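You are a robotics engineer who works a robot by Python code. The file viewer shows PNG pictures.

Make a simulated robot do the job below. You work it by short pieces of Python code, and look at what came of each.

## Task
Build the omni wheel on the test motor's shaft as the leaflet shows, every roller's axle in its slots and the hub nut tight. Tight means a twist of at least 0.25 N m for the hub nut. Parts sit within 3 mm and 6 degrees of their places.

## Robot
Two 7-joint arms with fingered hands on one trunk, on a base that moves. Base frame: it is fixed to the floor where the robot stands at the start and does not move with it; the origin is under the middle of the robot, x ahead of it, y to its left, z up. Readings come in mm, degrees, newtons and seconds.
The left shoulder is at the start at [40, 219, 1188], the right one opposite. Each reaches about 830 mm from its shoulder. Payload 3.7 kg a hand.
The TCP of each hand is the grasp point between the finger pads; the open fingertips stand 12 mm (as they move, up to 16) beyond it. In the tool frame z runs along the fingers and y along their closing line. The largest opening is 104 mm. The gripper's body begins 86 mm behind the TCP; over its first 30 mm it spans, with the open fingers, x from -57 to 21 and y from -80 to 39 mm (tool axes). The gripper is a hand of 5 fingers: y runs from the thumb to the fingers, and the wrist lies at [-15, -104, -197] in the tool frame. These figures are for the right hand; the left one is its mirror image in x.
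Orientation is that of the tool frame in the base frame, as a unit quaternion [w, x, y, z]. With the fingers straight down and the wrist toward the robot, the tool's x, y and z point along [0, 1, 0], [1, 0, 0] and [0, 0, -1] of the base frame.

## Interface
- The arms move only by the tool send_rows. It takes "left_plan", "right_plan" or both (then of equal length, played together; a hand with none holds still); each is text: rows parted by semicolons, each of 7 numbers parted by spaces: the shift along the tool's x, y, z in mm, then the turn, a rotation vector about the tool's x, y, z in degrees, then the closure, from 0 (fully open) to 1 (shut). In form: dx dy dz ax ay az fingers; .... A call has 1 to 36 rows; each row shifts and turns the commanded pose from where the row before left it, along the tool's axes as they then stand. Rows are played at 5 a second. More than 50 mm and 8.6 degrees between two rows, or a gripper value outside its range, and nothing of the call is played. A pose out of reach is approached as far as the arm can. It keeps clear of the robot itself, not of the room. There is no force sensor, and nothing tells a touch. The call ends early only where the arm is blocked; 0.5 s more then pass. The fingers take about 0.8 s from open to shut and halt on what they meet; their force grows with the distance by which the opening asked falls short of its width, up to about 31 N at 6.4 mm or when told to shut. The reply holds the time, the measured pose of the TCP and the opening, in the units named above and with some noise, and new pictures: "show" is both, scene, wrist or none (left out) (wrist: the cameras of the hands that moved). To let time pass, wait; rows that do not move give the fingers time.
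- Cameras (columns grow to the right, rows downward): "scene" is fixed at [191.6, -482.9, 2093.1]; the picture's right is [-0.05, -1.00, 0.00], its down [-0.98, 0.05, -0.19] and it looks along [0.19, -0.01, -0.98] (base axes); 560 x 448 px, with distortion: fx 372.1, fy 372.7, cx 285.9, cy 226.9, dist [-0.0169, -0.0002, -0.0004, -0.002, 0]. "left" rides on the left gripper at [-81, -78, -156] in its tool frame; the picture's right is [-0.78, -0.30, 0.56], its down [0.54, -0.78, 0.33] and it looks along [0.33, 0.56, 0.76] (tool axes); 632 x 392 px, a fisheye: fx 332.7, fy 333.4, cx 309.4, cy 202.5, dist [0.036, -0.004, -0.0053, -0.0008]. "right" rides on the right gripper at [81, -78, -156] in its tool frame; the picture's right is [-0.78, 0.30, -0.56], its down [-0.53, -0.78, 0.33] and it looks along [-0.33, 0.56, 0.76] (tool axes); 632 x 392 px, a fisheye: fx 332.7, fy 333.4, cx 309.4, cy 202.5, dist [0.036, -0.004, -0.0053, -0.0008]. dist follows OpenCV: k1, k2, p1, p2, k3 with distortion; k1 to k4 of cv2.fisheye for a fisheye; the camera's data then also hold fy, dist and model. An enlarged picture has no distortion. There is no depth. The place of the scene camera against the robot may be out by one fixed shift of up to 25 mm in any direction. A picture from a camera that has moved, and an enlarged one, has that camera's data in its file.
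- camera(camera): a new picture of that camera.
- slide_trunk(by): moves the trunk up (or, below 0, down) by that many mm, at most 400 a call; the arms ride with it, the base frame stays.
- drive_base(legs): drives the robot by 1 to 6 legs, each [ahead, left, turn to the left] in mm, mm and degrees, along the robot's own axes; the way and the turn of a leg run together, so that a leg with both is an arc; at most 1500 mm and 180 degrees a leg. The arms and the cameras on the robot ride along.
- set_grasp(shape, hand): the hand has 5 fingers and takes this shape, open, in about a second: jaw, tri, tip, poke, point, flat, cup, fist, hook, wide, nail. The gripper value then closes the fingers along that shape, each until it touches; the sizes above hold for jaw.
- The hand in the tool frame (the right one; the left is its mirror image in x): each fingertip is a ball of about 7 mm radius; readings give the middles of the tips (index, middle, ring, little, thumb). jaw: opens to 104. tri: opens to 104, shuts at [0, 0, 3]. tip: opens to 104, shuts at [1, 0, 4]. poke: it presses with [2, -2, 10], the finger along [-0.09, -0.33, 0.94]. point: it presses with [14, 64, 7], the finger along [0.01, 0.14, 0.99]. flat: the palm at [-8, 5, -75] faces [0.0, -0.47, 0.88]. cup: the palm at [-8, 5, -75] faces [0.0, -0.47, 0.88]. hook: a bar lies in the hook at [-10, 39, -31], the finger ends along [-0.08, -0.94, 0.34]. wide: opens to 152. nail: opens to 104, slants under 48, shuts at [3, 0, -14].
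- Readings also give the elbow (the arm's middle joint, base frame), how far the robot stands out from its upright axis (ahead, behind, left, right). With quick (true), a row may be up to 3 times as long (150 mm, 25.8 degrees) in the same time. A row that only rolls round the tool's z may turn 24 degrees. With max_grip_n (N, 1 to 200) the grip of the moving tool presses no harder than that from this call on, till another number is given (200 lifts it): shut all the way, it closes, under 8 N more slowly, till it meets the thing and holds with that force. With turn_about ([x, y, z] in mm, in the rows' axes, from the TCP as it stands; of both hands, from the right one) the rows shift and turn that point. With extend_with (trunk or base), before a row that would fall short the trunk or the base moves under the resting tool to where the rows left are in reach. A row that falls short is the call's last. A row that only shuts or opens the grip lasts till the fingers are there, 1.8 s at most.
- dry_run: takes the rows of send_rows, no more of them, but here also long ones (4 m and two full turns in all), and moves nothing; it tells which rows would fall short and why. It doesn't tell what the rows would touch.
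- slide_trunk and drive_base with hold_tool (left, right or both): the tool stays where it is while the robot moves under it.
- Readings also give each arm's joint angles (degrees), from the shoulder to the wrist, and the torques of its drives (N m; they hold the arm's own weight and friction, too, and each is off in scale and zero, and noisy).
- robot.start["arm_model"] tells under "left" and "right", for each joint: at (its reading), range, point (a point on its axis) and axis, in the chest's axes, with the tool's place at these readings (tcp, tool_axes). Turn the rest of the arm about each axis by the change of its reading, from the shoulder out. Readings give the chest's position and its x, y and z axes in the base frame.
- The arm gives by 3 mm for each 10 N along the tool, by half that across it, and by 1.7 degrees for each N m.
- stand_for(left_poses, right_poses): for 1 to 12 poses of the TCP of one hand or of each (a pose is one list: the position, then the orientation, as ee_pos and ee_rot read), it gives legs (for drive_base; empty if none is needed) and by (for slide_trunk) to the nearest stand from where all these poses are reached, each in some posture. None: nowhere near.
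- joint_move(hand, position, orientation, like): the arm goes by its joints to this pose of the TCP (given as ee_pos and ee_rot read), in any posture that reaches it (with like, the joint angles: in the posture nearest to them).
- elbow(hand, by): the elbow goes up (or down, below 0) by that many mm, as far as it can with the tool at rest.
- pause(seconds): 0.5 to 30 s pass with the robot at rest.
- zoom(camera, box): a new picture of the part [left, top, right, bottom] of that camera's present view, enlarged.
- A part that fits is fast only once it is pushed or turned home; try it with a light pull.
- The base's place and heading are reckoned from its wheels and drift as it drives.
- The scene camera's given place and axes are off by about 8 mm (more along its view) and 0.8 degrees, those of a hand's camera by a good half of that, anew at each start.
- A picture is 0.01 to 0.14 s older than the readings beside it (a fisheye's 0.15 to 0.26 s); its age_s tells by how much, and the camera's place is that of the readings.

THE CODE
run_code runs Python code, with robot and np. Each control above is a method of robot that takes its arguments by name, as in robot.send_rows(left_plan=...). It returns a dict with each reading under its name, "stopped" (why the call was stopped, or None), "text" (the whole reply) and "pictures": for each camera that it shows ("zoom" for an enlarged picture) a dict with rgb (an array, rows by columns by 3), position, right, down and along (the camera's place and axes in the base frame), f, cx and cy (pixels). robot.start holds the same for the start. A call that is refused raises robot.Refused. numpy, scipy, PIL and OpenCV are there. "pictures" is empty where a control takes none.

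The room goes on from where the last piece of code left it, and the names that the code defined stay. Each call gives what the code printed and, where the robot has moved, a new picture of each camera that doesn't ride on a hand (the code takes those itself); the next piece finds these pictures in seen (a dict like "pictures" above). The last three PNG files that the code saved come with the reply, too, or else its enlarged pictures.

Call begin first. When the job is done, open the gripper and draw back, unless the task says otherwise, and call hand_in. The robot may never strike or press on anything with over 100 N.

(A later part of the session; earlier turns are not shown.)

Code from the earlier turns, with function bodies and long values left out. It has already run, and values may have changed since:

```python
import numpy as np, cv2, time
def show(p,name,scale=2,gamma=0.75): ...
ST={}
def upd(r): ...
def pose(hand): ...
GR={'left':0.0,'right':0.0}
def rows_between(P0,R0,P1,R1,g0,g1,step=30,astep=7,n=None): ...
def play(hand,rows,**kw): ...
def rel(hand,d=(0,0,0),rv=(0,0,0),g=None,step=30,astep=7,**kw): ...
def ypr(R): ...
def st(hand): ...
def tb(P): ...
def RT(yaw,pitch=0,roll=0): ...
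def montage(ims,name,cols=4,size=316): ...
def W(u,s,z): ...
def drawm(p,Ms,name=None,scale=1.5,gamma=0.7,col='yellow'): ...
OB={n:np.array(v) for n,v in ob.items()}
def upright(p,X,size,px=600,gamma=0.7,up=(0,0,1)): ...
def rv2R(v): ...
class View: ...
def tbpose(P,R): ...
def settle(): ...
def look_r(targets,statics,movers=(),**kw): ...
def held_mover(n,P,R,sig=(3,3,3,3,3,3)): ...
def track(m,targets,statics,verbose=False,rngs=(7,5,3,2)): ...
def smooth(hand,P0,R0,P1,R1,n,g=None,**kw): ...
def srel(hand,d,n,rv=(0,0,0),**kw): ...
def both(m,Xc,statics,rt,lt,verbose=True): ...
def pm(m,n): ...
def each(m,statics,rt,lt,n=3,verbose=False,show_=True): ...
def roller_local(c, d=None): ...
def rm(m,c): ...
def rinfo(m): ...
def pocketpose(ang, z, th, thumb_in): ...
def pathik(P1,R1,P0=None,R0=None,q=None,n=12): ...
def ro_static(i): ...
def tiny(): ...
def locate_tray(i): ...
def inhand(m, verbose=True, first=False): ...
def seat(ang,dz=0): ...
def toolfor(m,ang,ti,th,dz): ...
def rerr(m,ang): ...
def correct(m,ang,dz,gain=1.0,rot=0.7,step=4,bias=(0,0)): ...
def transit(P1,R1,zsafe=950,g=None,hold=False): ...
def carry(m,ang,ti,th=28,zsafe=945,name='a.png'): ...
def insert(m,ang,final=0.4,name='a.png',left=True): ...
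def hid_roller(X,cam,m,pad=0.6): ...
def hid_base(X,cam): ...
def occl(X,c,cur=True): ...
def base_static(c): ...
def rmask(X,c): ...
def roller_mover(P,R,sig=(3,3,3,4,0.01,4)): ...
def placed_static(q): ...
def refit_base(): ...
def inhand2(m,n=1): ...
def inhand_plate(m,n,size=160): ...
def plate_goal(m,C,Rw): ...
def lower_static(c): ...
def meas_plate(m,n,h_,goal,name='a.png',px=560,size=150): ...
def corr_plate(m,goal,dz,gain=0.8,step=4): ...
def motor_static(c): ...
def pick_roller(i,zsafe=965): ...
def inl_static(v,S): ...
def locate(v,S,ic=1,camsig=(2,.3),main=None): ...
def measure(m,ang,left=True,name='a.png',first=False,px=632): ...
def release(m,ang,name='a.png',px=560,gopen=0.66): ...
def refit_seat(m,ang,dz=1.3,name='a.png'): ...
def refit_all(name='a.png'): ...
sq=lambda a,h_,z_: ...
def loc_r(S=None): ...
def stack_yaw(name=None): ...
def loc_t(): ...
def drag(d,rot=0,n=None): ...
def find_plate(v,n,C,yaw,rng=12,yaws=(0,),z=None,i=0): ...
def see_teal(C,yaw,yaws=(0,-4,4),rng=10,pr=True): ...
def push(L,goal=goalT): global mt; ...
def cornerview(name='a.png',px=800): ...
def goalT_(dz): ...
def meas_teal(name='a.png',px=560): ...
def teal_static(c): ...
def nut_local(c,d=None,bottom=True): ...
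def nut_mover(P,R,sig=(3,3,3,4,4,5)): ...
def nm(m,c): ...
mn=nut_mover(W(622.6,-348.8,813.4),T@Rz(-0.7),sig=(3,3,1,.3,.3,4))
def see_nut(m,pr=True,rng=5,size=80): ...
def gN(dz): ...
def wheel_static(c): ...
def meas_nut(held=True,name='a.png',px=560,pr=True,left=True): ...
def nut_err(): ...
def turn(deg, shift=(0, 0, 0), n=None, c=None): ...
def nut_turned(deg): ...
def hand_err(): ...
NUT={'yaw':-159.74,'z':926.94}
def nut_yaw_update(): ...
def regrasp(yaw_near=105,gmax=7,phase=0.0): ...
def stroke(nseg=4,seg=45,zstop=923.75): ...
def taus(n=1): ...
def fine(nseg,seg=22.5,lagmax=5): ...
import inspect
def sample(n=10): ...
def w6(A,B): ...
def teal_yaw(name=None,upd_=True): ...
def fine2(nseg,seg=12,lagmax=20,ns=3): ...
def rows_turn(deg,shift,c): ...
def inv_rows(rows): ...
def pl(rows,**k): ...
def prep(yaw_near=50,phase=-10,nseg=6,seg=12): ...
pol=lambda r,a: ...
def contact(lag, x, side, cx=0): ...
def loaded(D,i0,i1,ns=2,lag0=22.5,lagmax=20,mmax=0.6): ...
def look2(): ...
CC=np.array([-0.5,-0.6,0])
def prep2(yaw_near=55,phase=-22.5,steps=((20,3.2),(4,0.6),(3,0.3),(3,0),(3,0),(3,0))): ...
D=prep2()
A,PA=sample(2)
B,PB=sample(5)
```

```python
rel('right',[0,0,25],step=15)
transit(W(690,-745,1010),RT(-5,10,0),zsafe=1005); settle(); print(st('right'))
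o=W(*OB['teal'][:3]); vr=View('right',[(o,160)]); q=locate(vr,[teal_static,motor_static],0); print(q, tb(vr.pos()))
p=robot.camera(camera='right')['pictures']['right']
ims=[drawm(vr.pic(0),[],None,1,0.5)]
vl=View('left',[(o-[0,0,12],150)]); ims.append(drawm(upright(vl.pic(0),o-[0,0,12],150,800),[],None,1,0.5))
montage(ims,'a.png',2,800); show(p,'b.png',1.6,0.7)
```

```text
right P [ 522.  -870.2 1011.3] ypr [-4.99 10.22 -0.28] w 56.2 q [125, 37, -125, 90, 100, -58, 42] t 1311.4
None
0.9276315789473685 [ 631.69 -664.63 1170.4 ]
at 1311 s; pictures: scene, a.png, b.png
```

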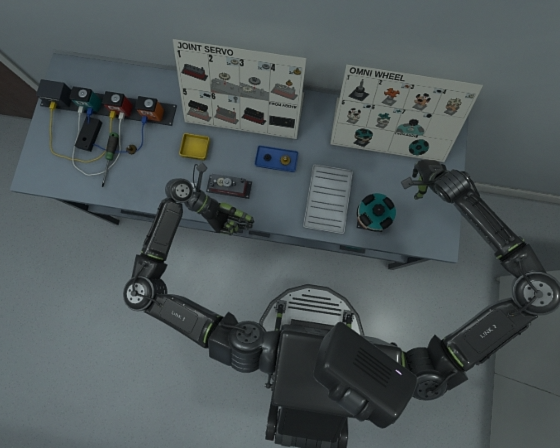

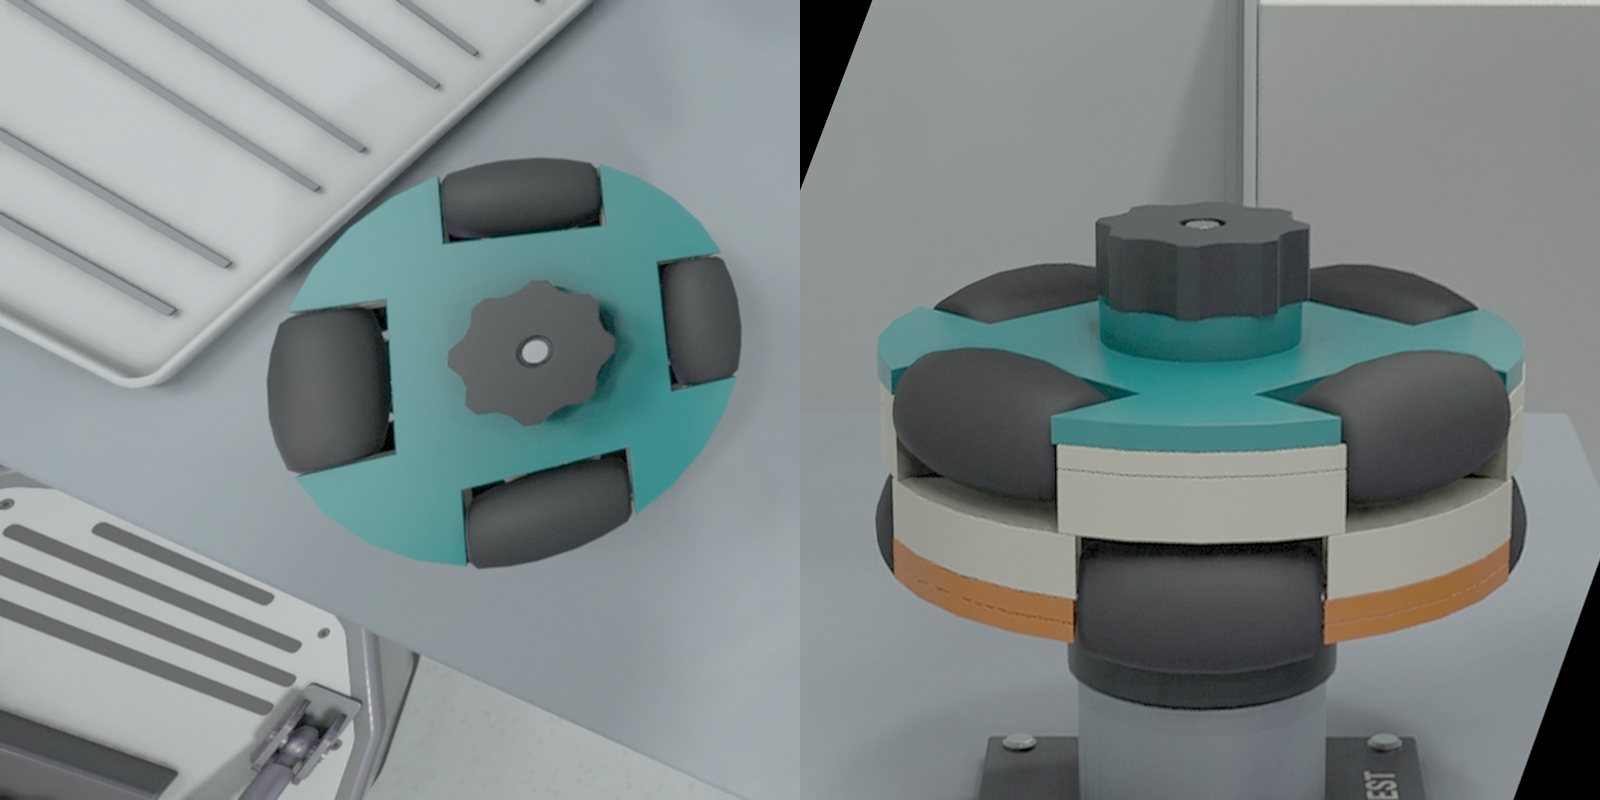

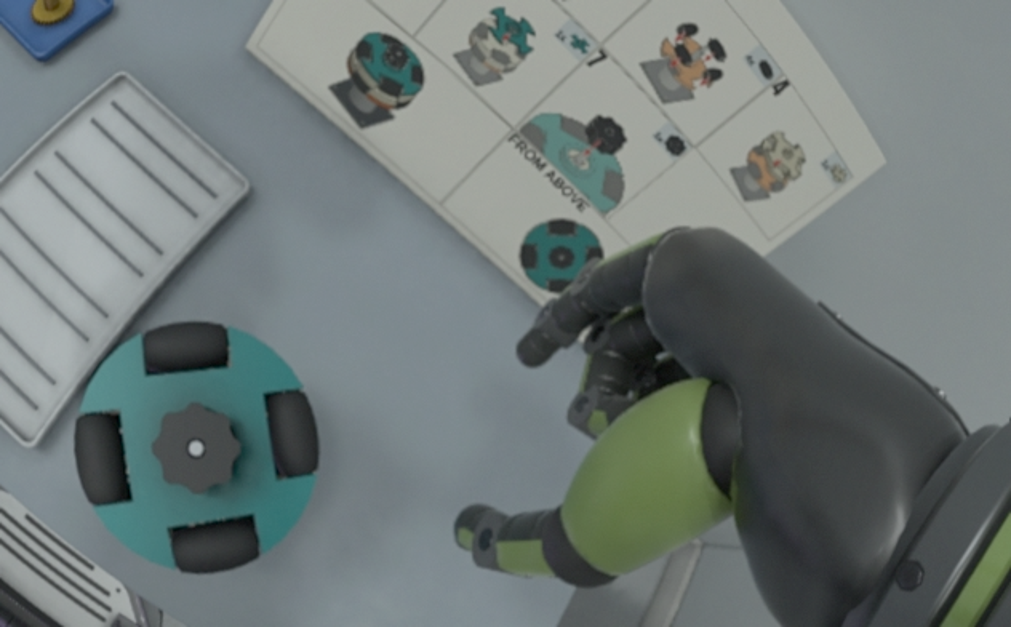

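```python
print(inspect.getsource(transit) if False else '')
P,R=pose('right'); P1=W(470,-800,1030); R1=RT(-5,25,0)
rows=rows_between(P,R,P1,R1,GR['right'],GR['right']); P2=W(420,-790,960); R2=RT(-5,42,0); rows2=rows_between(P1,R1,P2,R2,GR['right'],GR['right'])
txt='; '.join(' '.join('%.3f'%a for a in r) for r in list(rows)+list(rows2)); d=robot.dry_run(right_plan=txt); print(d['text'][:400])
if 'short' not in d['text'] or 'no row' in d['text'].lower() or 'none' in d['text'].lower():
    play('right',rows); play('right',rows2); settle(); print(st('right'))
    o=W(*OB['teal'][:3])-[0,0,15]; vr=View('right',[(o,170)]); drawm(upright(vr.pic(0),o,160,900),[],'a.png',1,0.5)
else: tiny()
```

```text
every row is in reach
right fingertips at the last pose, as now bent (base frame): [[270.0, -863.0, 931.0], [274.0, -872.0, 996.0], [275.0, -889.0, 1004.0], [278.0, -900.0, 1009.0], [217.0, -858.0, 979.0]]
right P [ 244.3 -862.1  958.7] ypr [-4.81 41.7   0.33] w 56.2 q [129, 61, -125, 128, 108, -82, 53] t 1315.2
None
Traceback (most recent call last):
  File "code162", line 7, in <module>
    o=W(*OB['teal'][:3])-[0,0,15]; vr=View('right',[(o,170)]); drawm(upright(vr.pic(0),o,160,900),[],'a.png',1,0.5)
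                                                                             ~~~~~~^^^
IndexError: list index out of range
at 1315 s; pictures: scene
```

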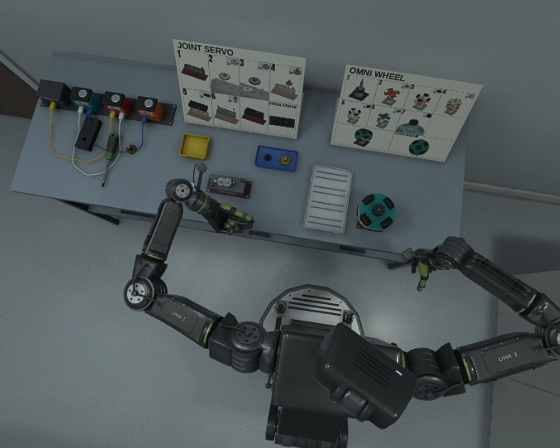

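```python
p=robot.camera(camera='right')['pictures']['right']; show(p,'a.png',1.6,0.7)
o=W(*OB['teal'][:3])-[0,0,15]; d=o-np.array(p['position']); print(tb(np.array(p['position'])), d@p['right'], d@p['down'], d@p['along'])
```

```text
[ 455.13 -706.   1126.4 ] 30.894450910505032 -214.8413856358853 202.5293092809408
at 1315 s; pictures: a.png
```

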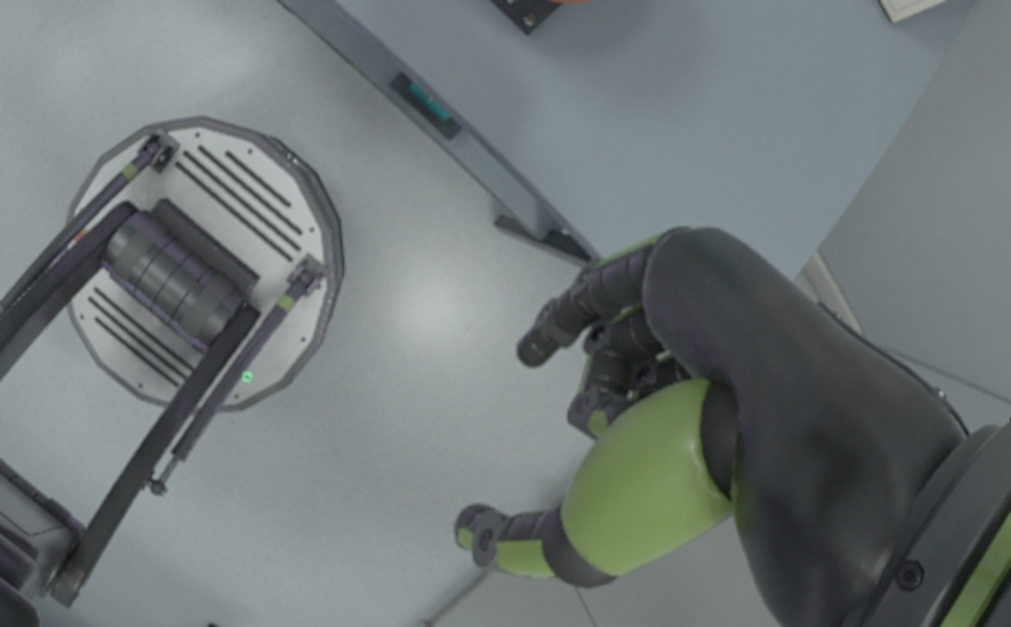

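```python
P,R=pose('right'); P2=W(490,-830,960); R2=RT(10,-20,0); rows=rows_between(P,R,P2,R2,GR['right'],GR['right'])
txt='; '.join(' '.join('%.3f'%a for a in r) for r in list(rows)); d=robot.dry_run(right_plan=txt); print(d['text'][:400])
if d['text'].startswith('every row is in reach'):
    play('right',rows); settle(); print(st('right'))
    o=W(*OB['teal'][:3])-[0,0,15]; vr=View('right',[(o,170)]); drawm(upright(vr.pic(0),o,160,900),[],'a.png',1,0.5)
else: tiny()
```

```text
right hand would fall short: row 7, 8, 9, 10 (row 7: joint 4 at its end (1 is at the shoulder); short by 2.0 mm and 3.0 degrees; the last pose is in reach with the trunk moved by -100.0 mm; with extend_with the robot looks for a place from which the rows are in reach)
right fingertips at the last pose, as now bent (base frame): [[343.0, -906.0, 967.0], [290.0, -925.0, 1003.0], [287.0, -941.0, 1009
at 1315 s; pictures: scene, t.png
```

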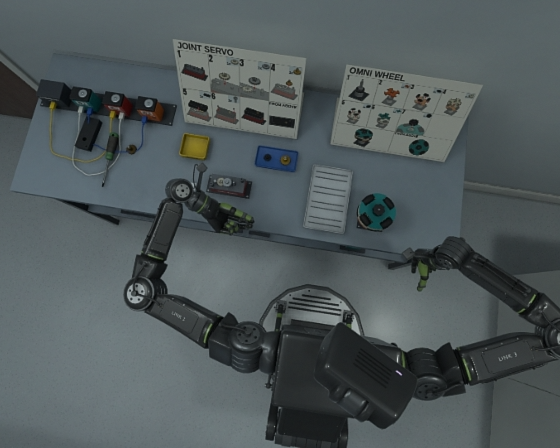

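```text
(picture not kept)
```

```python
P,R=pose('right'); o=W(*OB['teal'][:3])-[0,0,15]; good=[]
for u,s,z,yw,pt in [(570,-880,930,45,-20),(560,-890,930,40,-12),(580,-880,930,55,-25),(560,-880,940,30,-5)]:
    P2=W(u,s,z); R2=RT(yw,pt,0); P1=W(520,-850,1000); R1=RT(15,10,0)
    rows=list(rows_between(P,R,P1,R1,GR['right'],GR['right']))+list(rows_between(P1,R1,P2,R2,GR['right'],GR['right']))
    d=robot.dry_run(right_plan='; '.join(' '.join('%.3f'%a for a in r) for r in rows)); c=P2+R2@[81,-78,-156]; v=R2.T@(o-c)
    print(tb(c),len(rows),d['text'][:70].replace('\n',' '),'view',np.round([v@[-.78,.3,-.56],v@[-.53,-.78,.33],v@[-.33,.56,.76]]))
    if d['text'].startswith('every row is in reach'): good.append(rows)
if good:
    play('right',good[0]); settle(); print(st('right'),ST['right_elbow'])
    vr=View('right',[(o,170)]); drawm(upright(vr.pic(0),o,160,900),[],'a.png',1,0.5)
else: tiny()
```

```text
[ 433.09 -942.1  1049.91] 13 every row is in reach right fingertips at the last pose, as now bent ( view [ -68. -113.  355.]
[ 429.23 -925.81 1066.37] 11 every row is in reach right fingertips at the last pose, as now bent ( view [ -60. -146.  341.]
[ 452.06 -974.11 1038.42] 14 every row is in reach right fingertips at the last pose, as now bent ( view [-57. -87. 375.]
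[ 437.95 -880.9  1088.61] 10 every row is in reach right fingertips at the last pose, as now bent ( view [ -78. -154.  308.]
right P [ 375. -977.  929.] ypr [ 44.93 -19.8    0.36] w 56.2 q [114, 87, -124, 103, 141, -43, -67] t 1319.3
None [-17.1, -1112.3, 1132.7]
at 1319 s; pictures: scene, a.png
```

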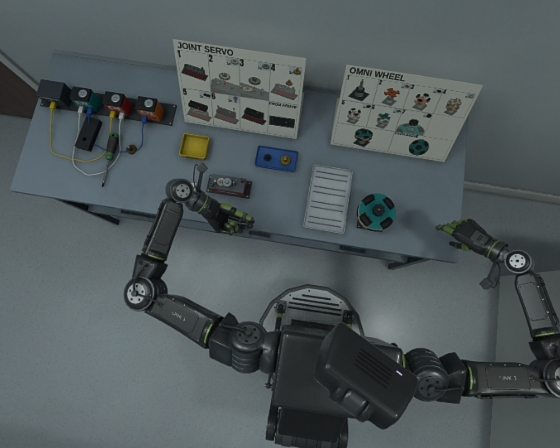

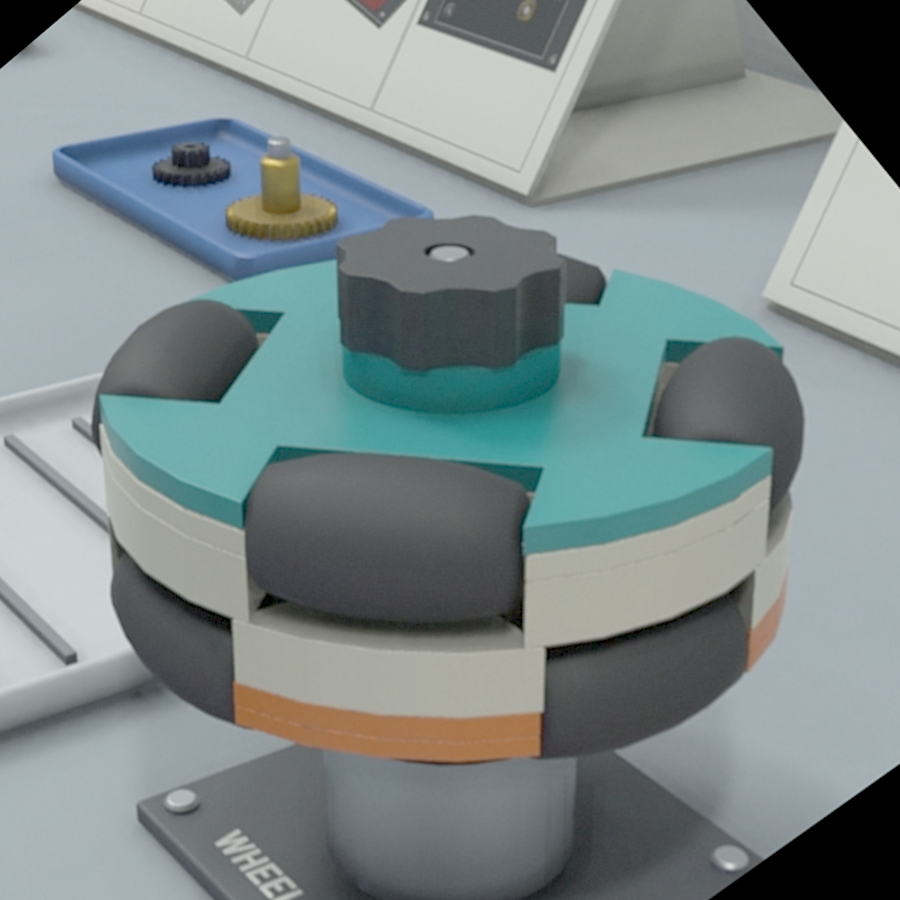

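```python
rel('right',[20,15,70],step=25)
play('right',[[0]*6+[g] for g in (0.3,0.15,0.0,0.0)])
rel('left',[0,0,20],step=20); play('left',[[0]*6+[g] for g in (0.6,0.4,0.2,0.0,0.0)])
upd(robot.pause(seconds=5)); print(st('right'),st('left'))
vr=meas_nut(held=False,name=None)
from PIL import Image
a=robot.start['pictures']['scene']['rgb']; b=robot.camera(camera='scene')['pictures']['scene']['rgb']
f=lambda x:Image.fromarray((255*(np.array(x)[20:290,0:500]/255.)**0.7).astype('uint8')).resize((1250,675),Image.LANCZOS)
im=Image.new('RGB',(1250,1350)); im.paste(f(a),(0,0)); im.paste(f(b),(0,675)); im.save('a.png')
```

```text
right P [ 395.5 -961.1 1000.3] ypr [ 44.93 -19.8    0.36] w 96.9 q [119, 84, -117, 104, 136, -48, -53] t 1336.2
left P [ 439.3 -365.2 1005.3] ypr [161.89  74.6   89.88] w 102.0 q [50, 73, -42, 90, 134, -100, 112] t 1336.2
None None
t 1336.2 w 96.9 q 0.88 nut [  1.74   2.93 920.63 -97.8    0.64   0.81] 255 | q 0.81 [  2.29   3.72 920.02 -97.86   0.74   0.84] [246, 46] in tool [ 76.62 151.41 137.99]
at 1338 s; pictures: scene, a.png
```

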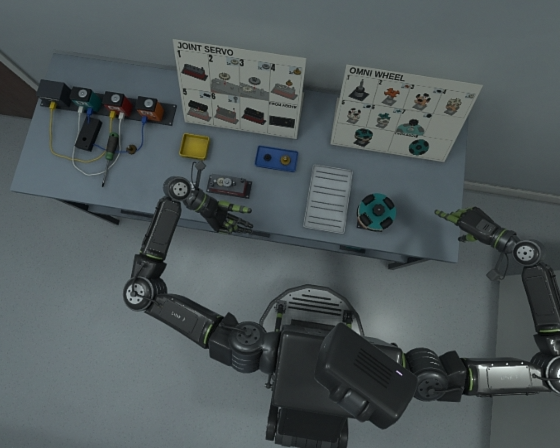

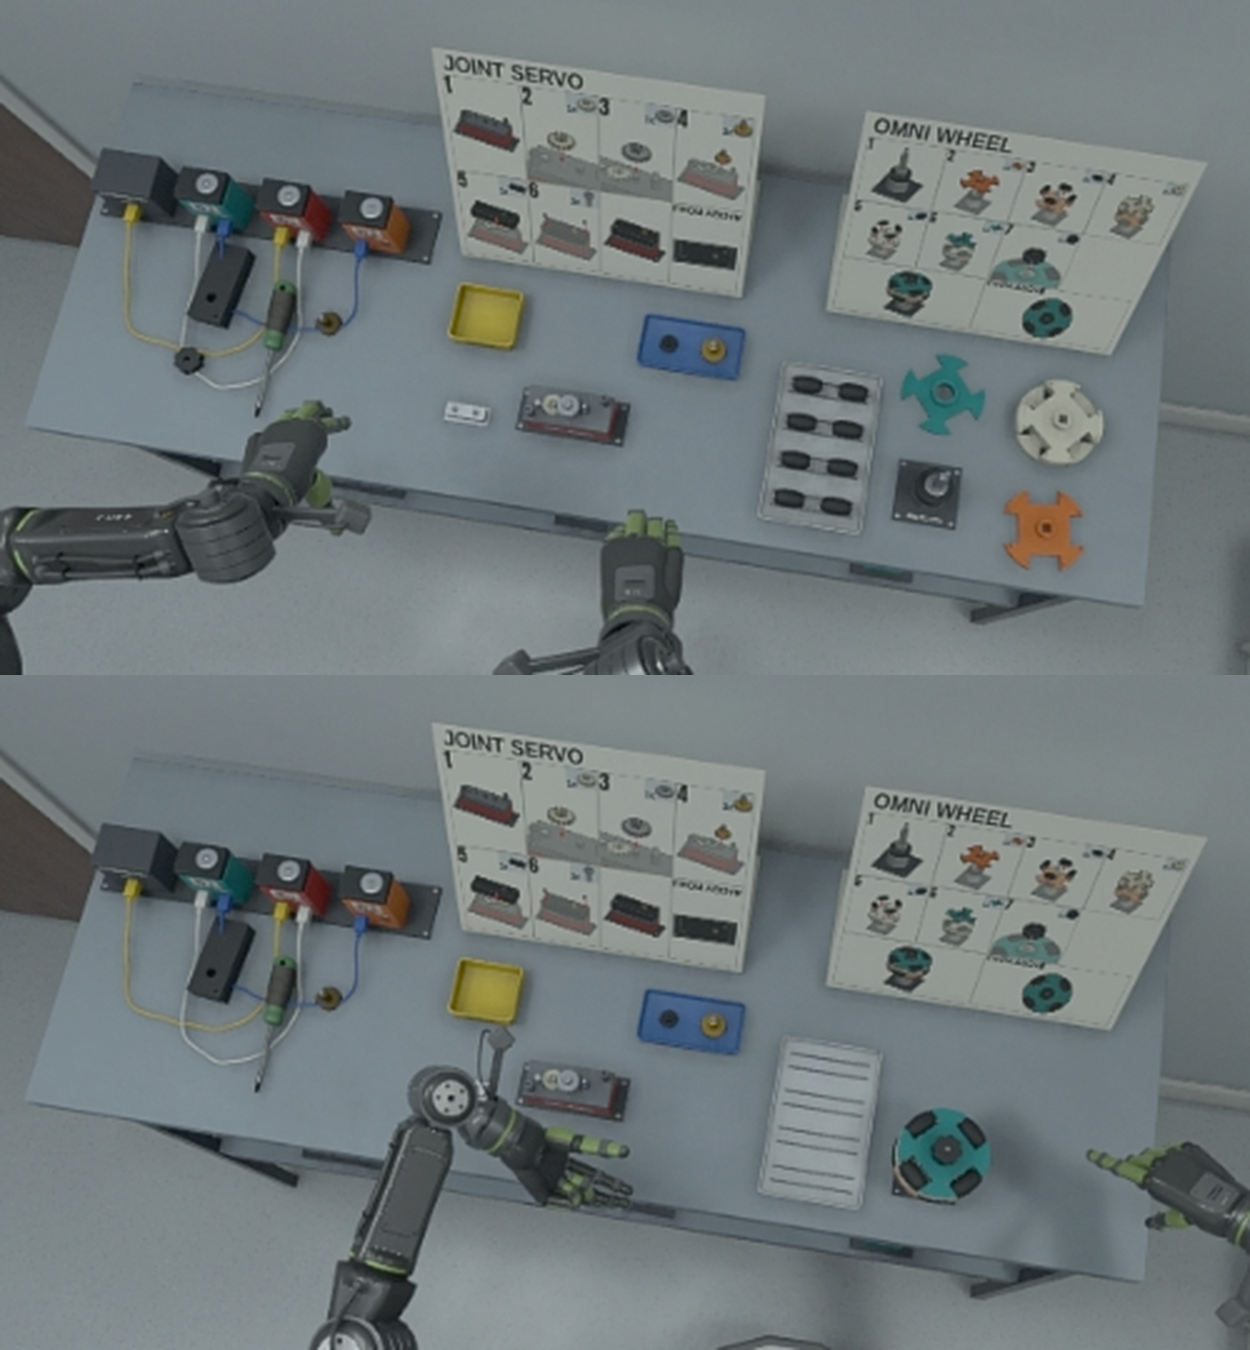

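```python
vl=View('left',[(W(*OB['teal'][:3]),160)]); i1=drawm(upright(vl.pic(0),W(*OB['teal'][:3]),150,700),[],None,1,0.55)
r=rel('left',[-130,40,20],step=25); settle(); print(st('left'))
b=robot.camera(camera='scene')['pictures']['scene']['rgb']
im=Image.new('RGB',(1250,1350)); im.paste(f(a),(0,0)); im.paste(f(b),(0,675)); im.save('a.png'); montage([i1],'b.png',1,700)
```

```text
left P [ 310.  -325.2 1026.4] ypr [161.71  74.84  89.77] w 102.0 q [39, 107, -50, 114, 152, -88, 93] t 1343.0
None
at 1343 s; pictures: scene, a.png, b.png
```

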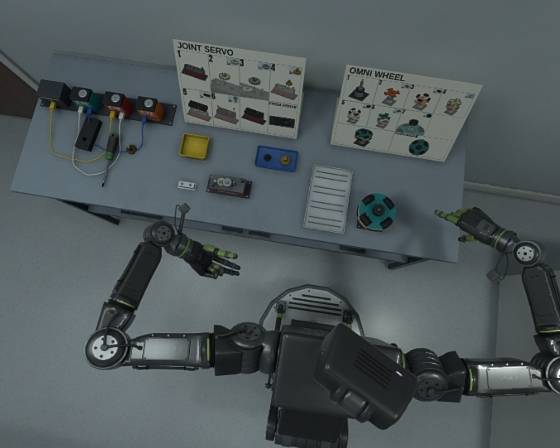

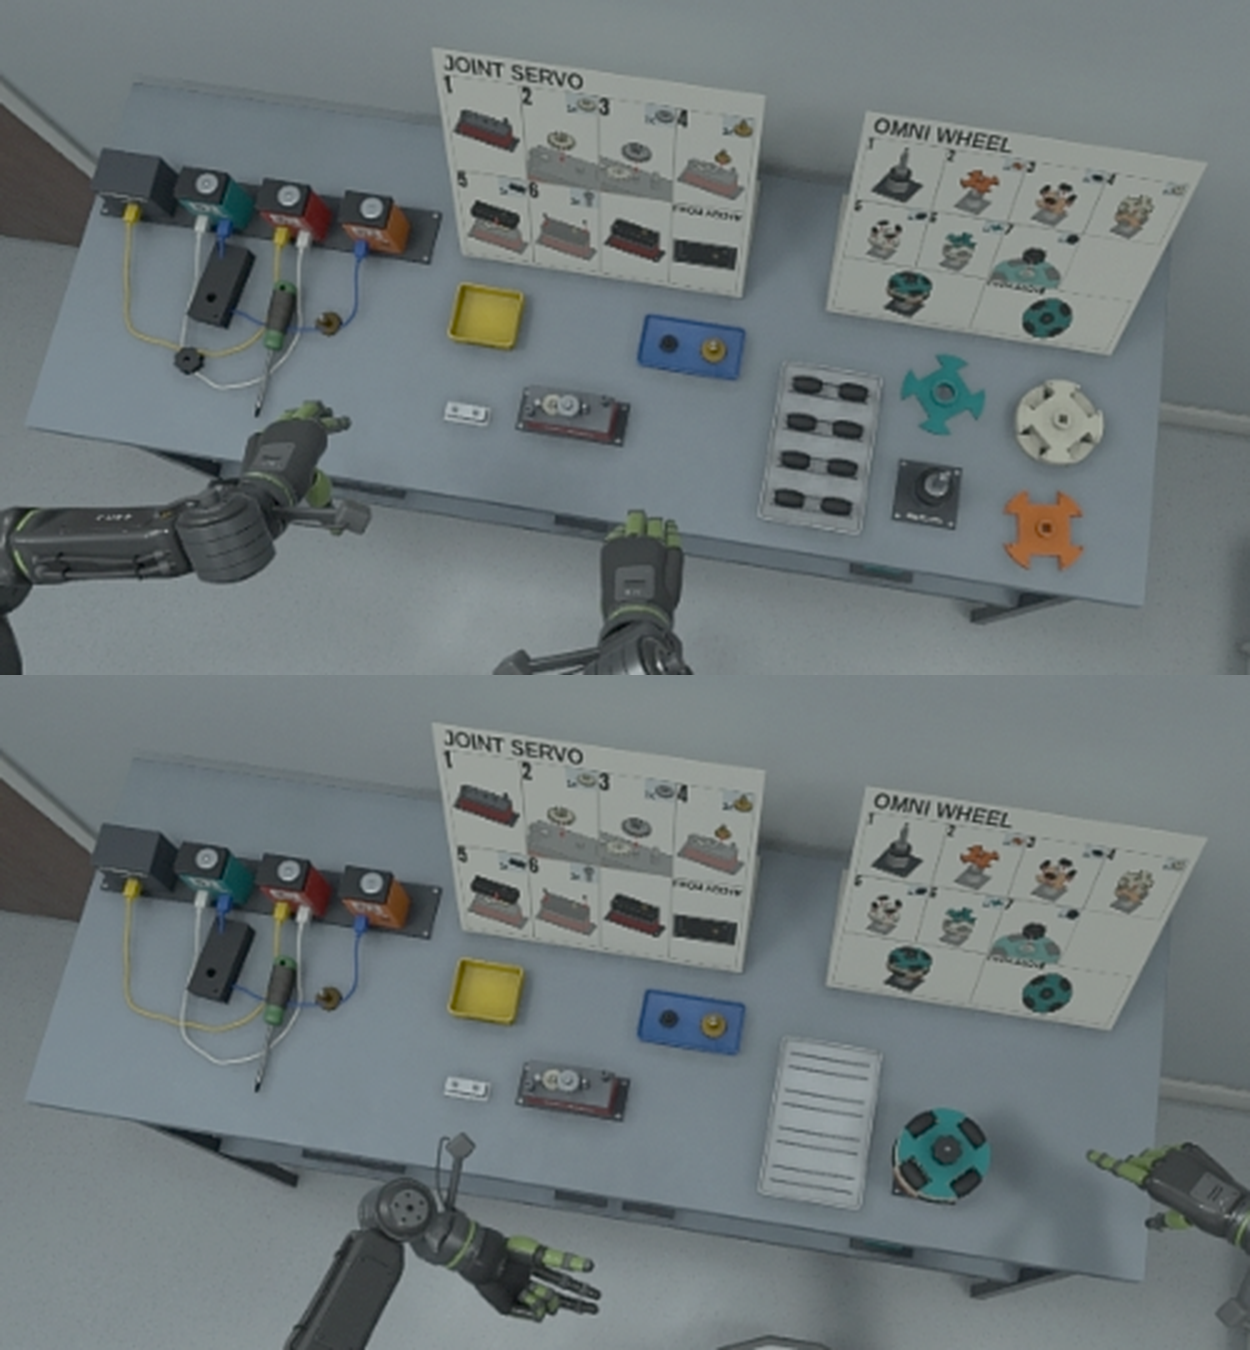

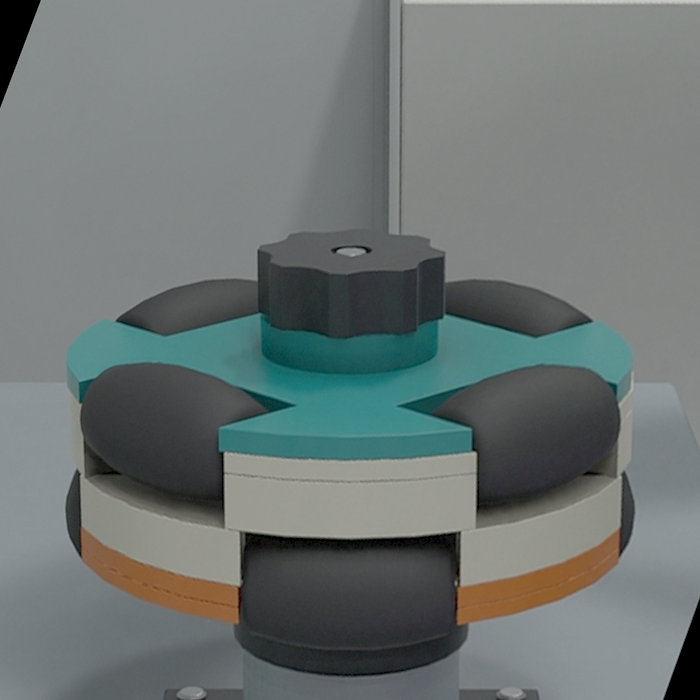

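Request:
hand_in()

```text
Handed in.
```

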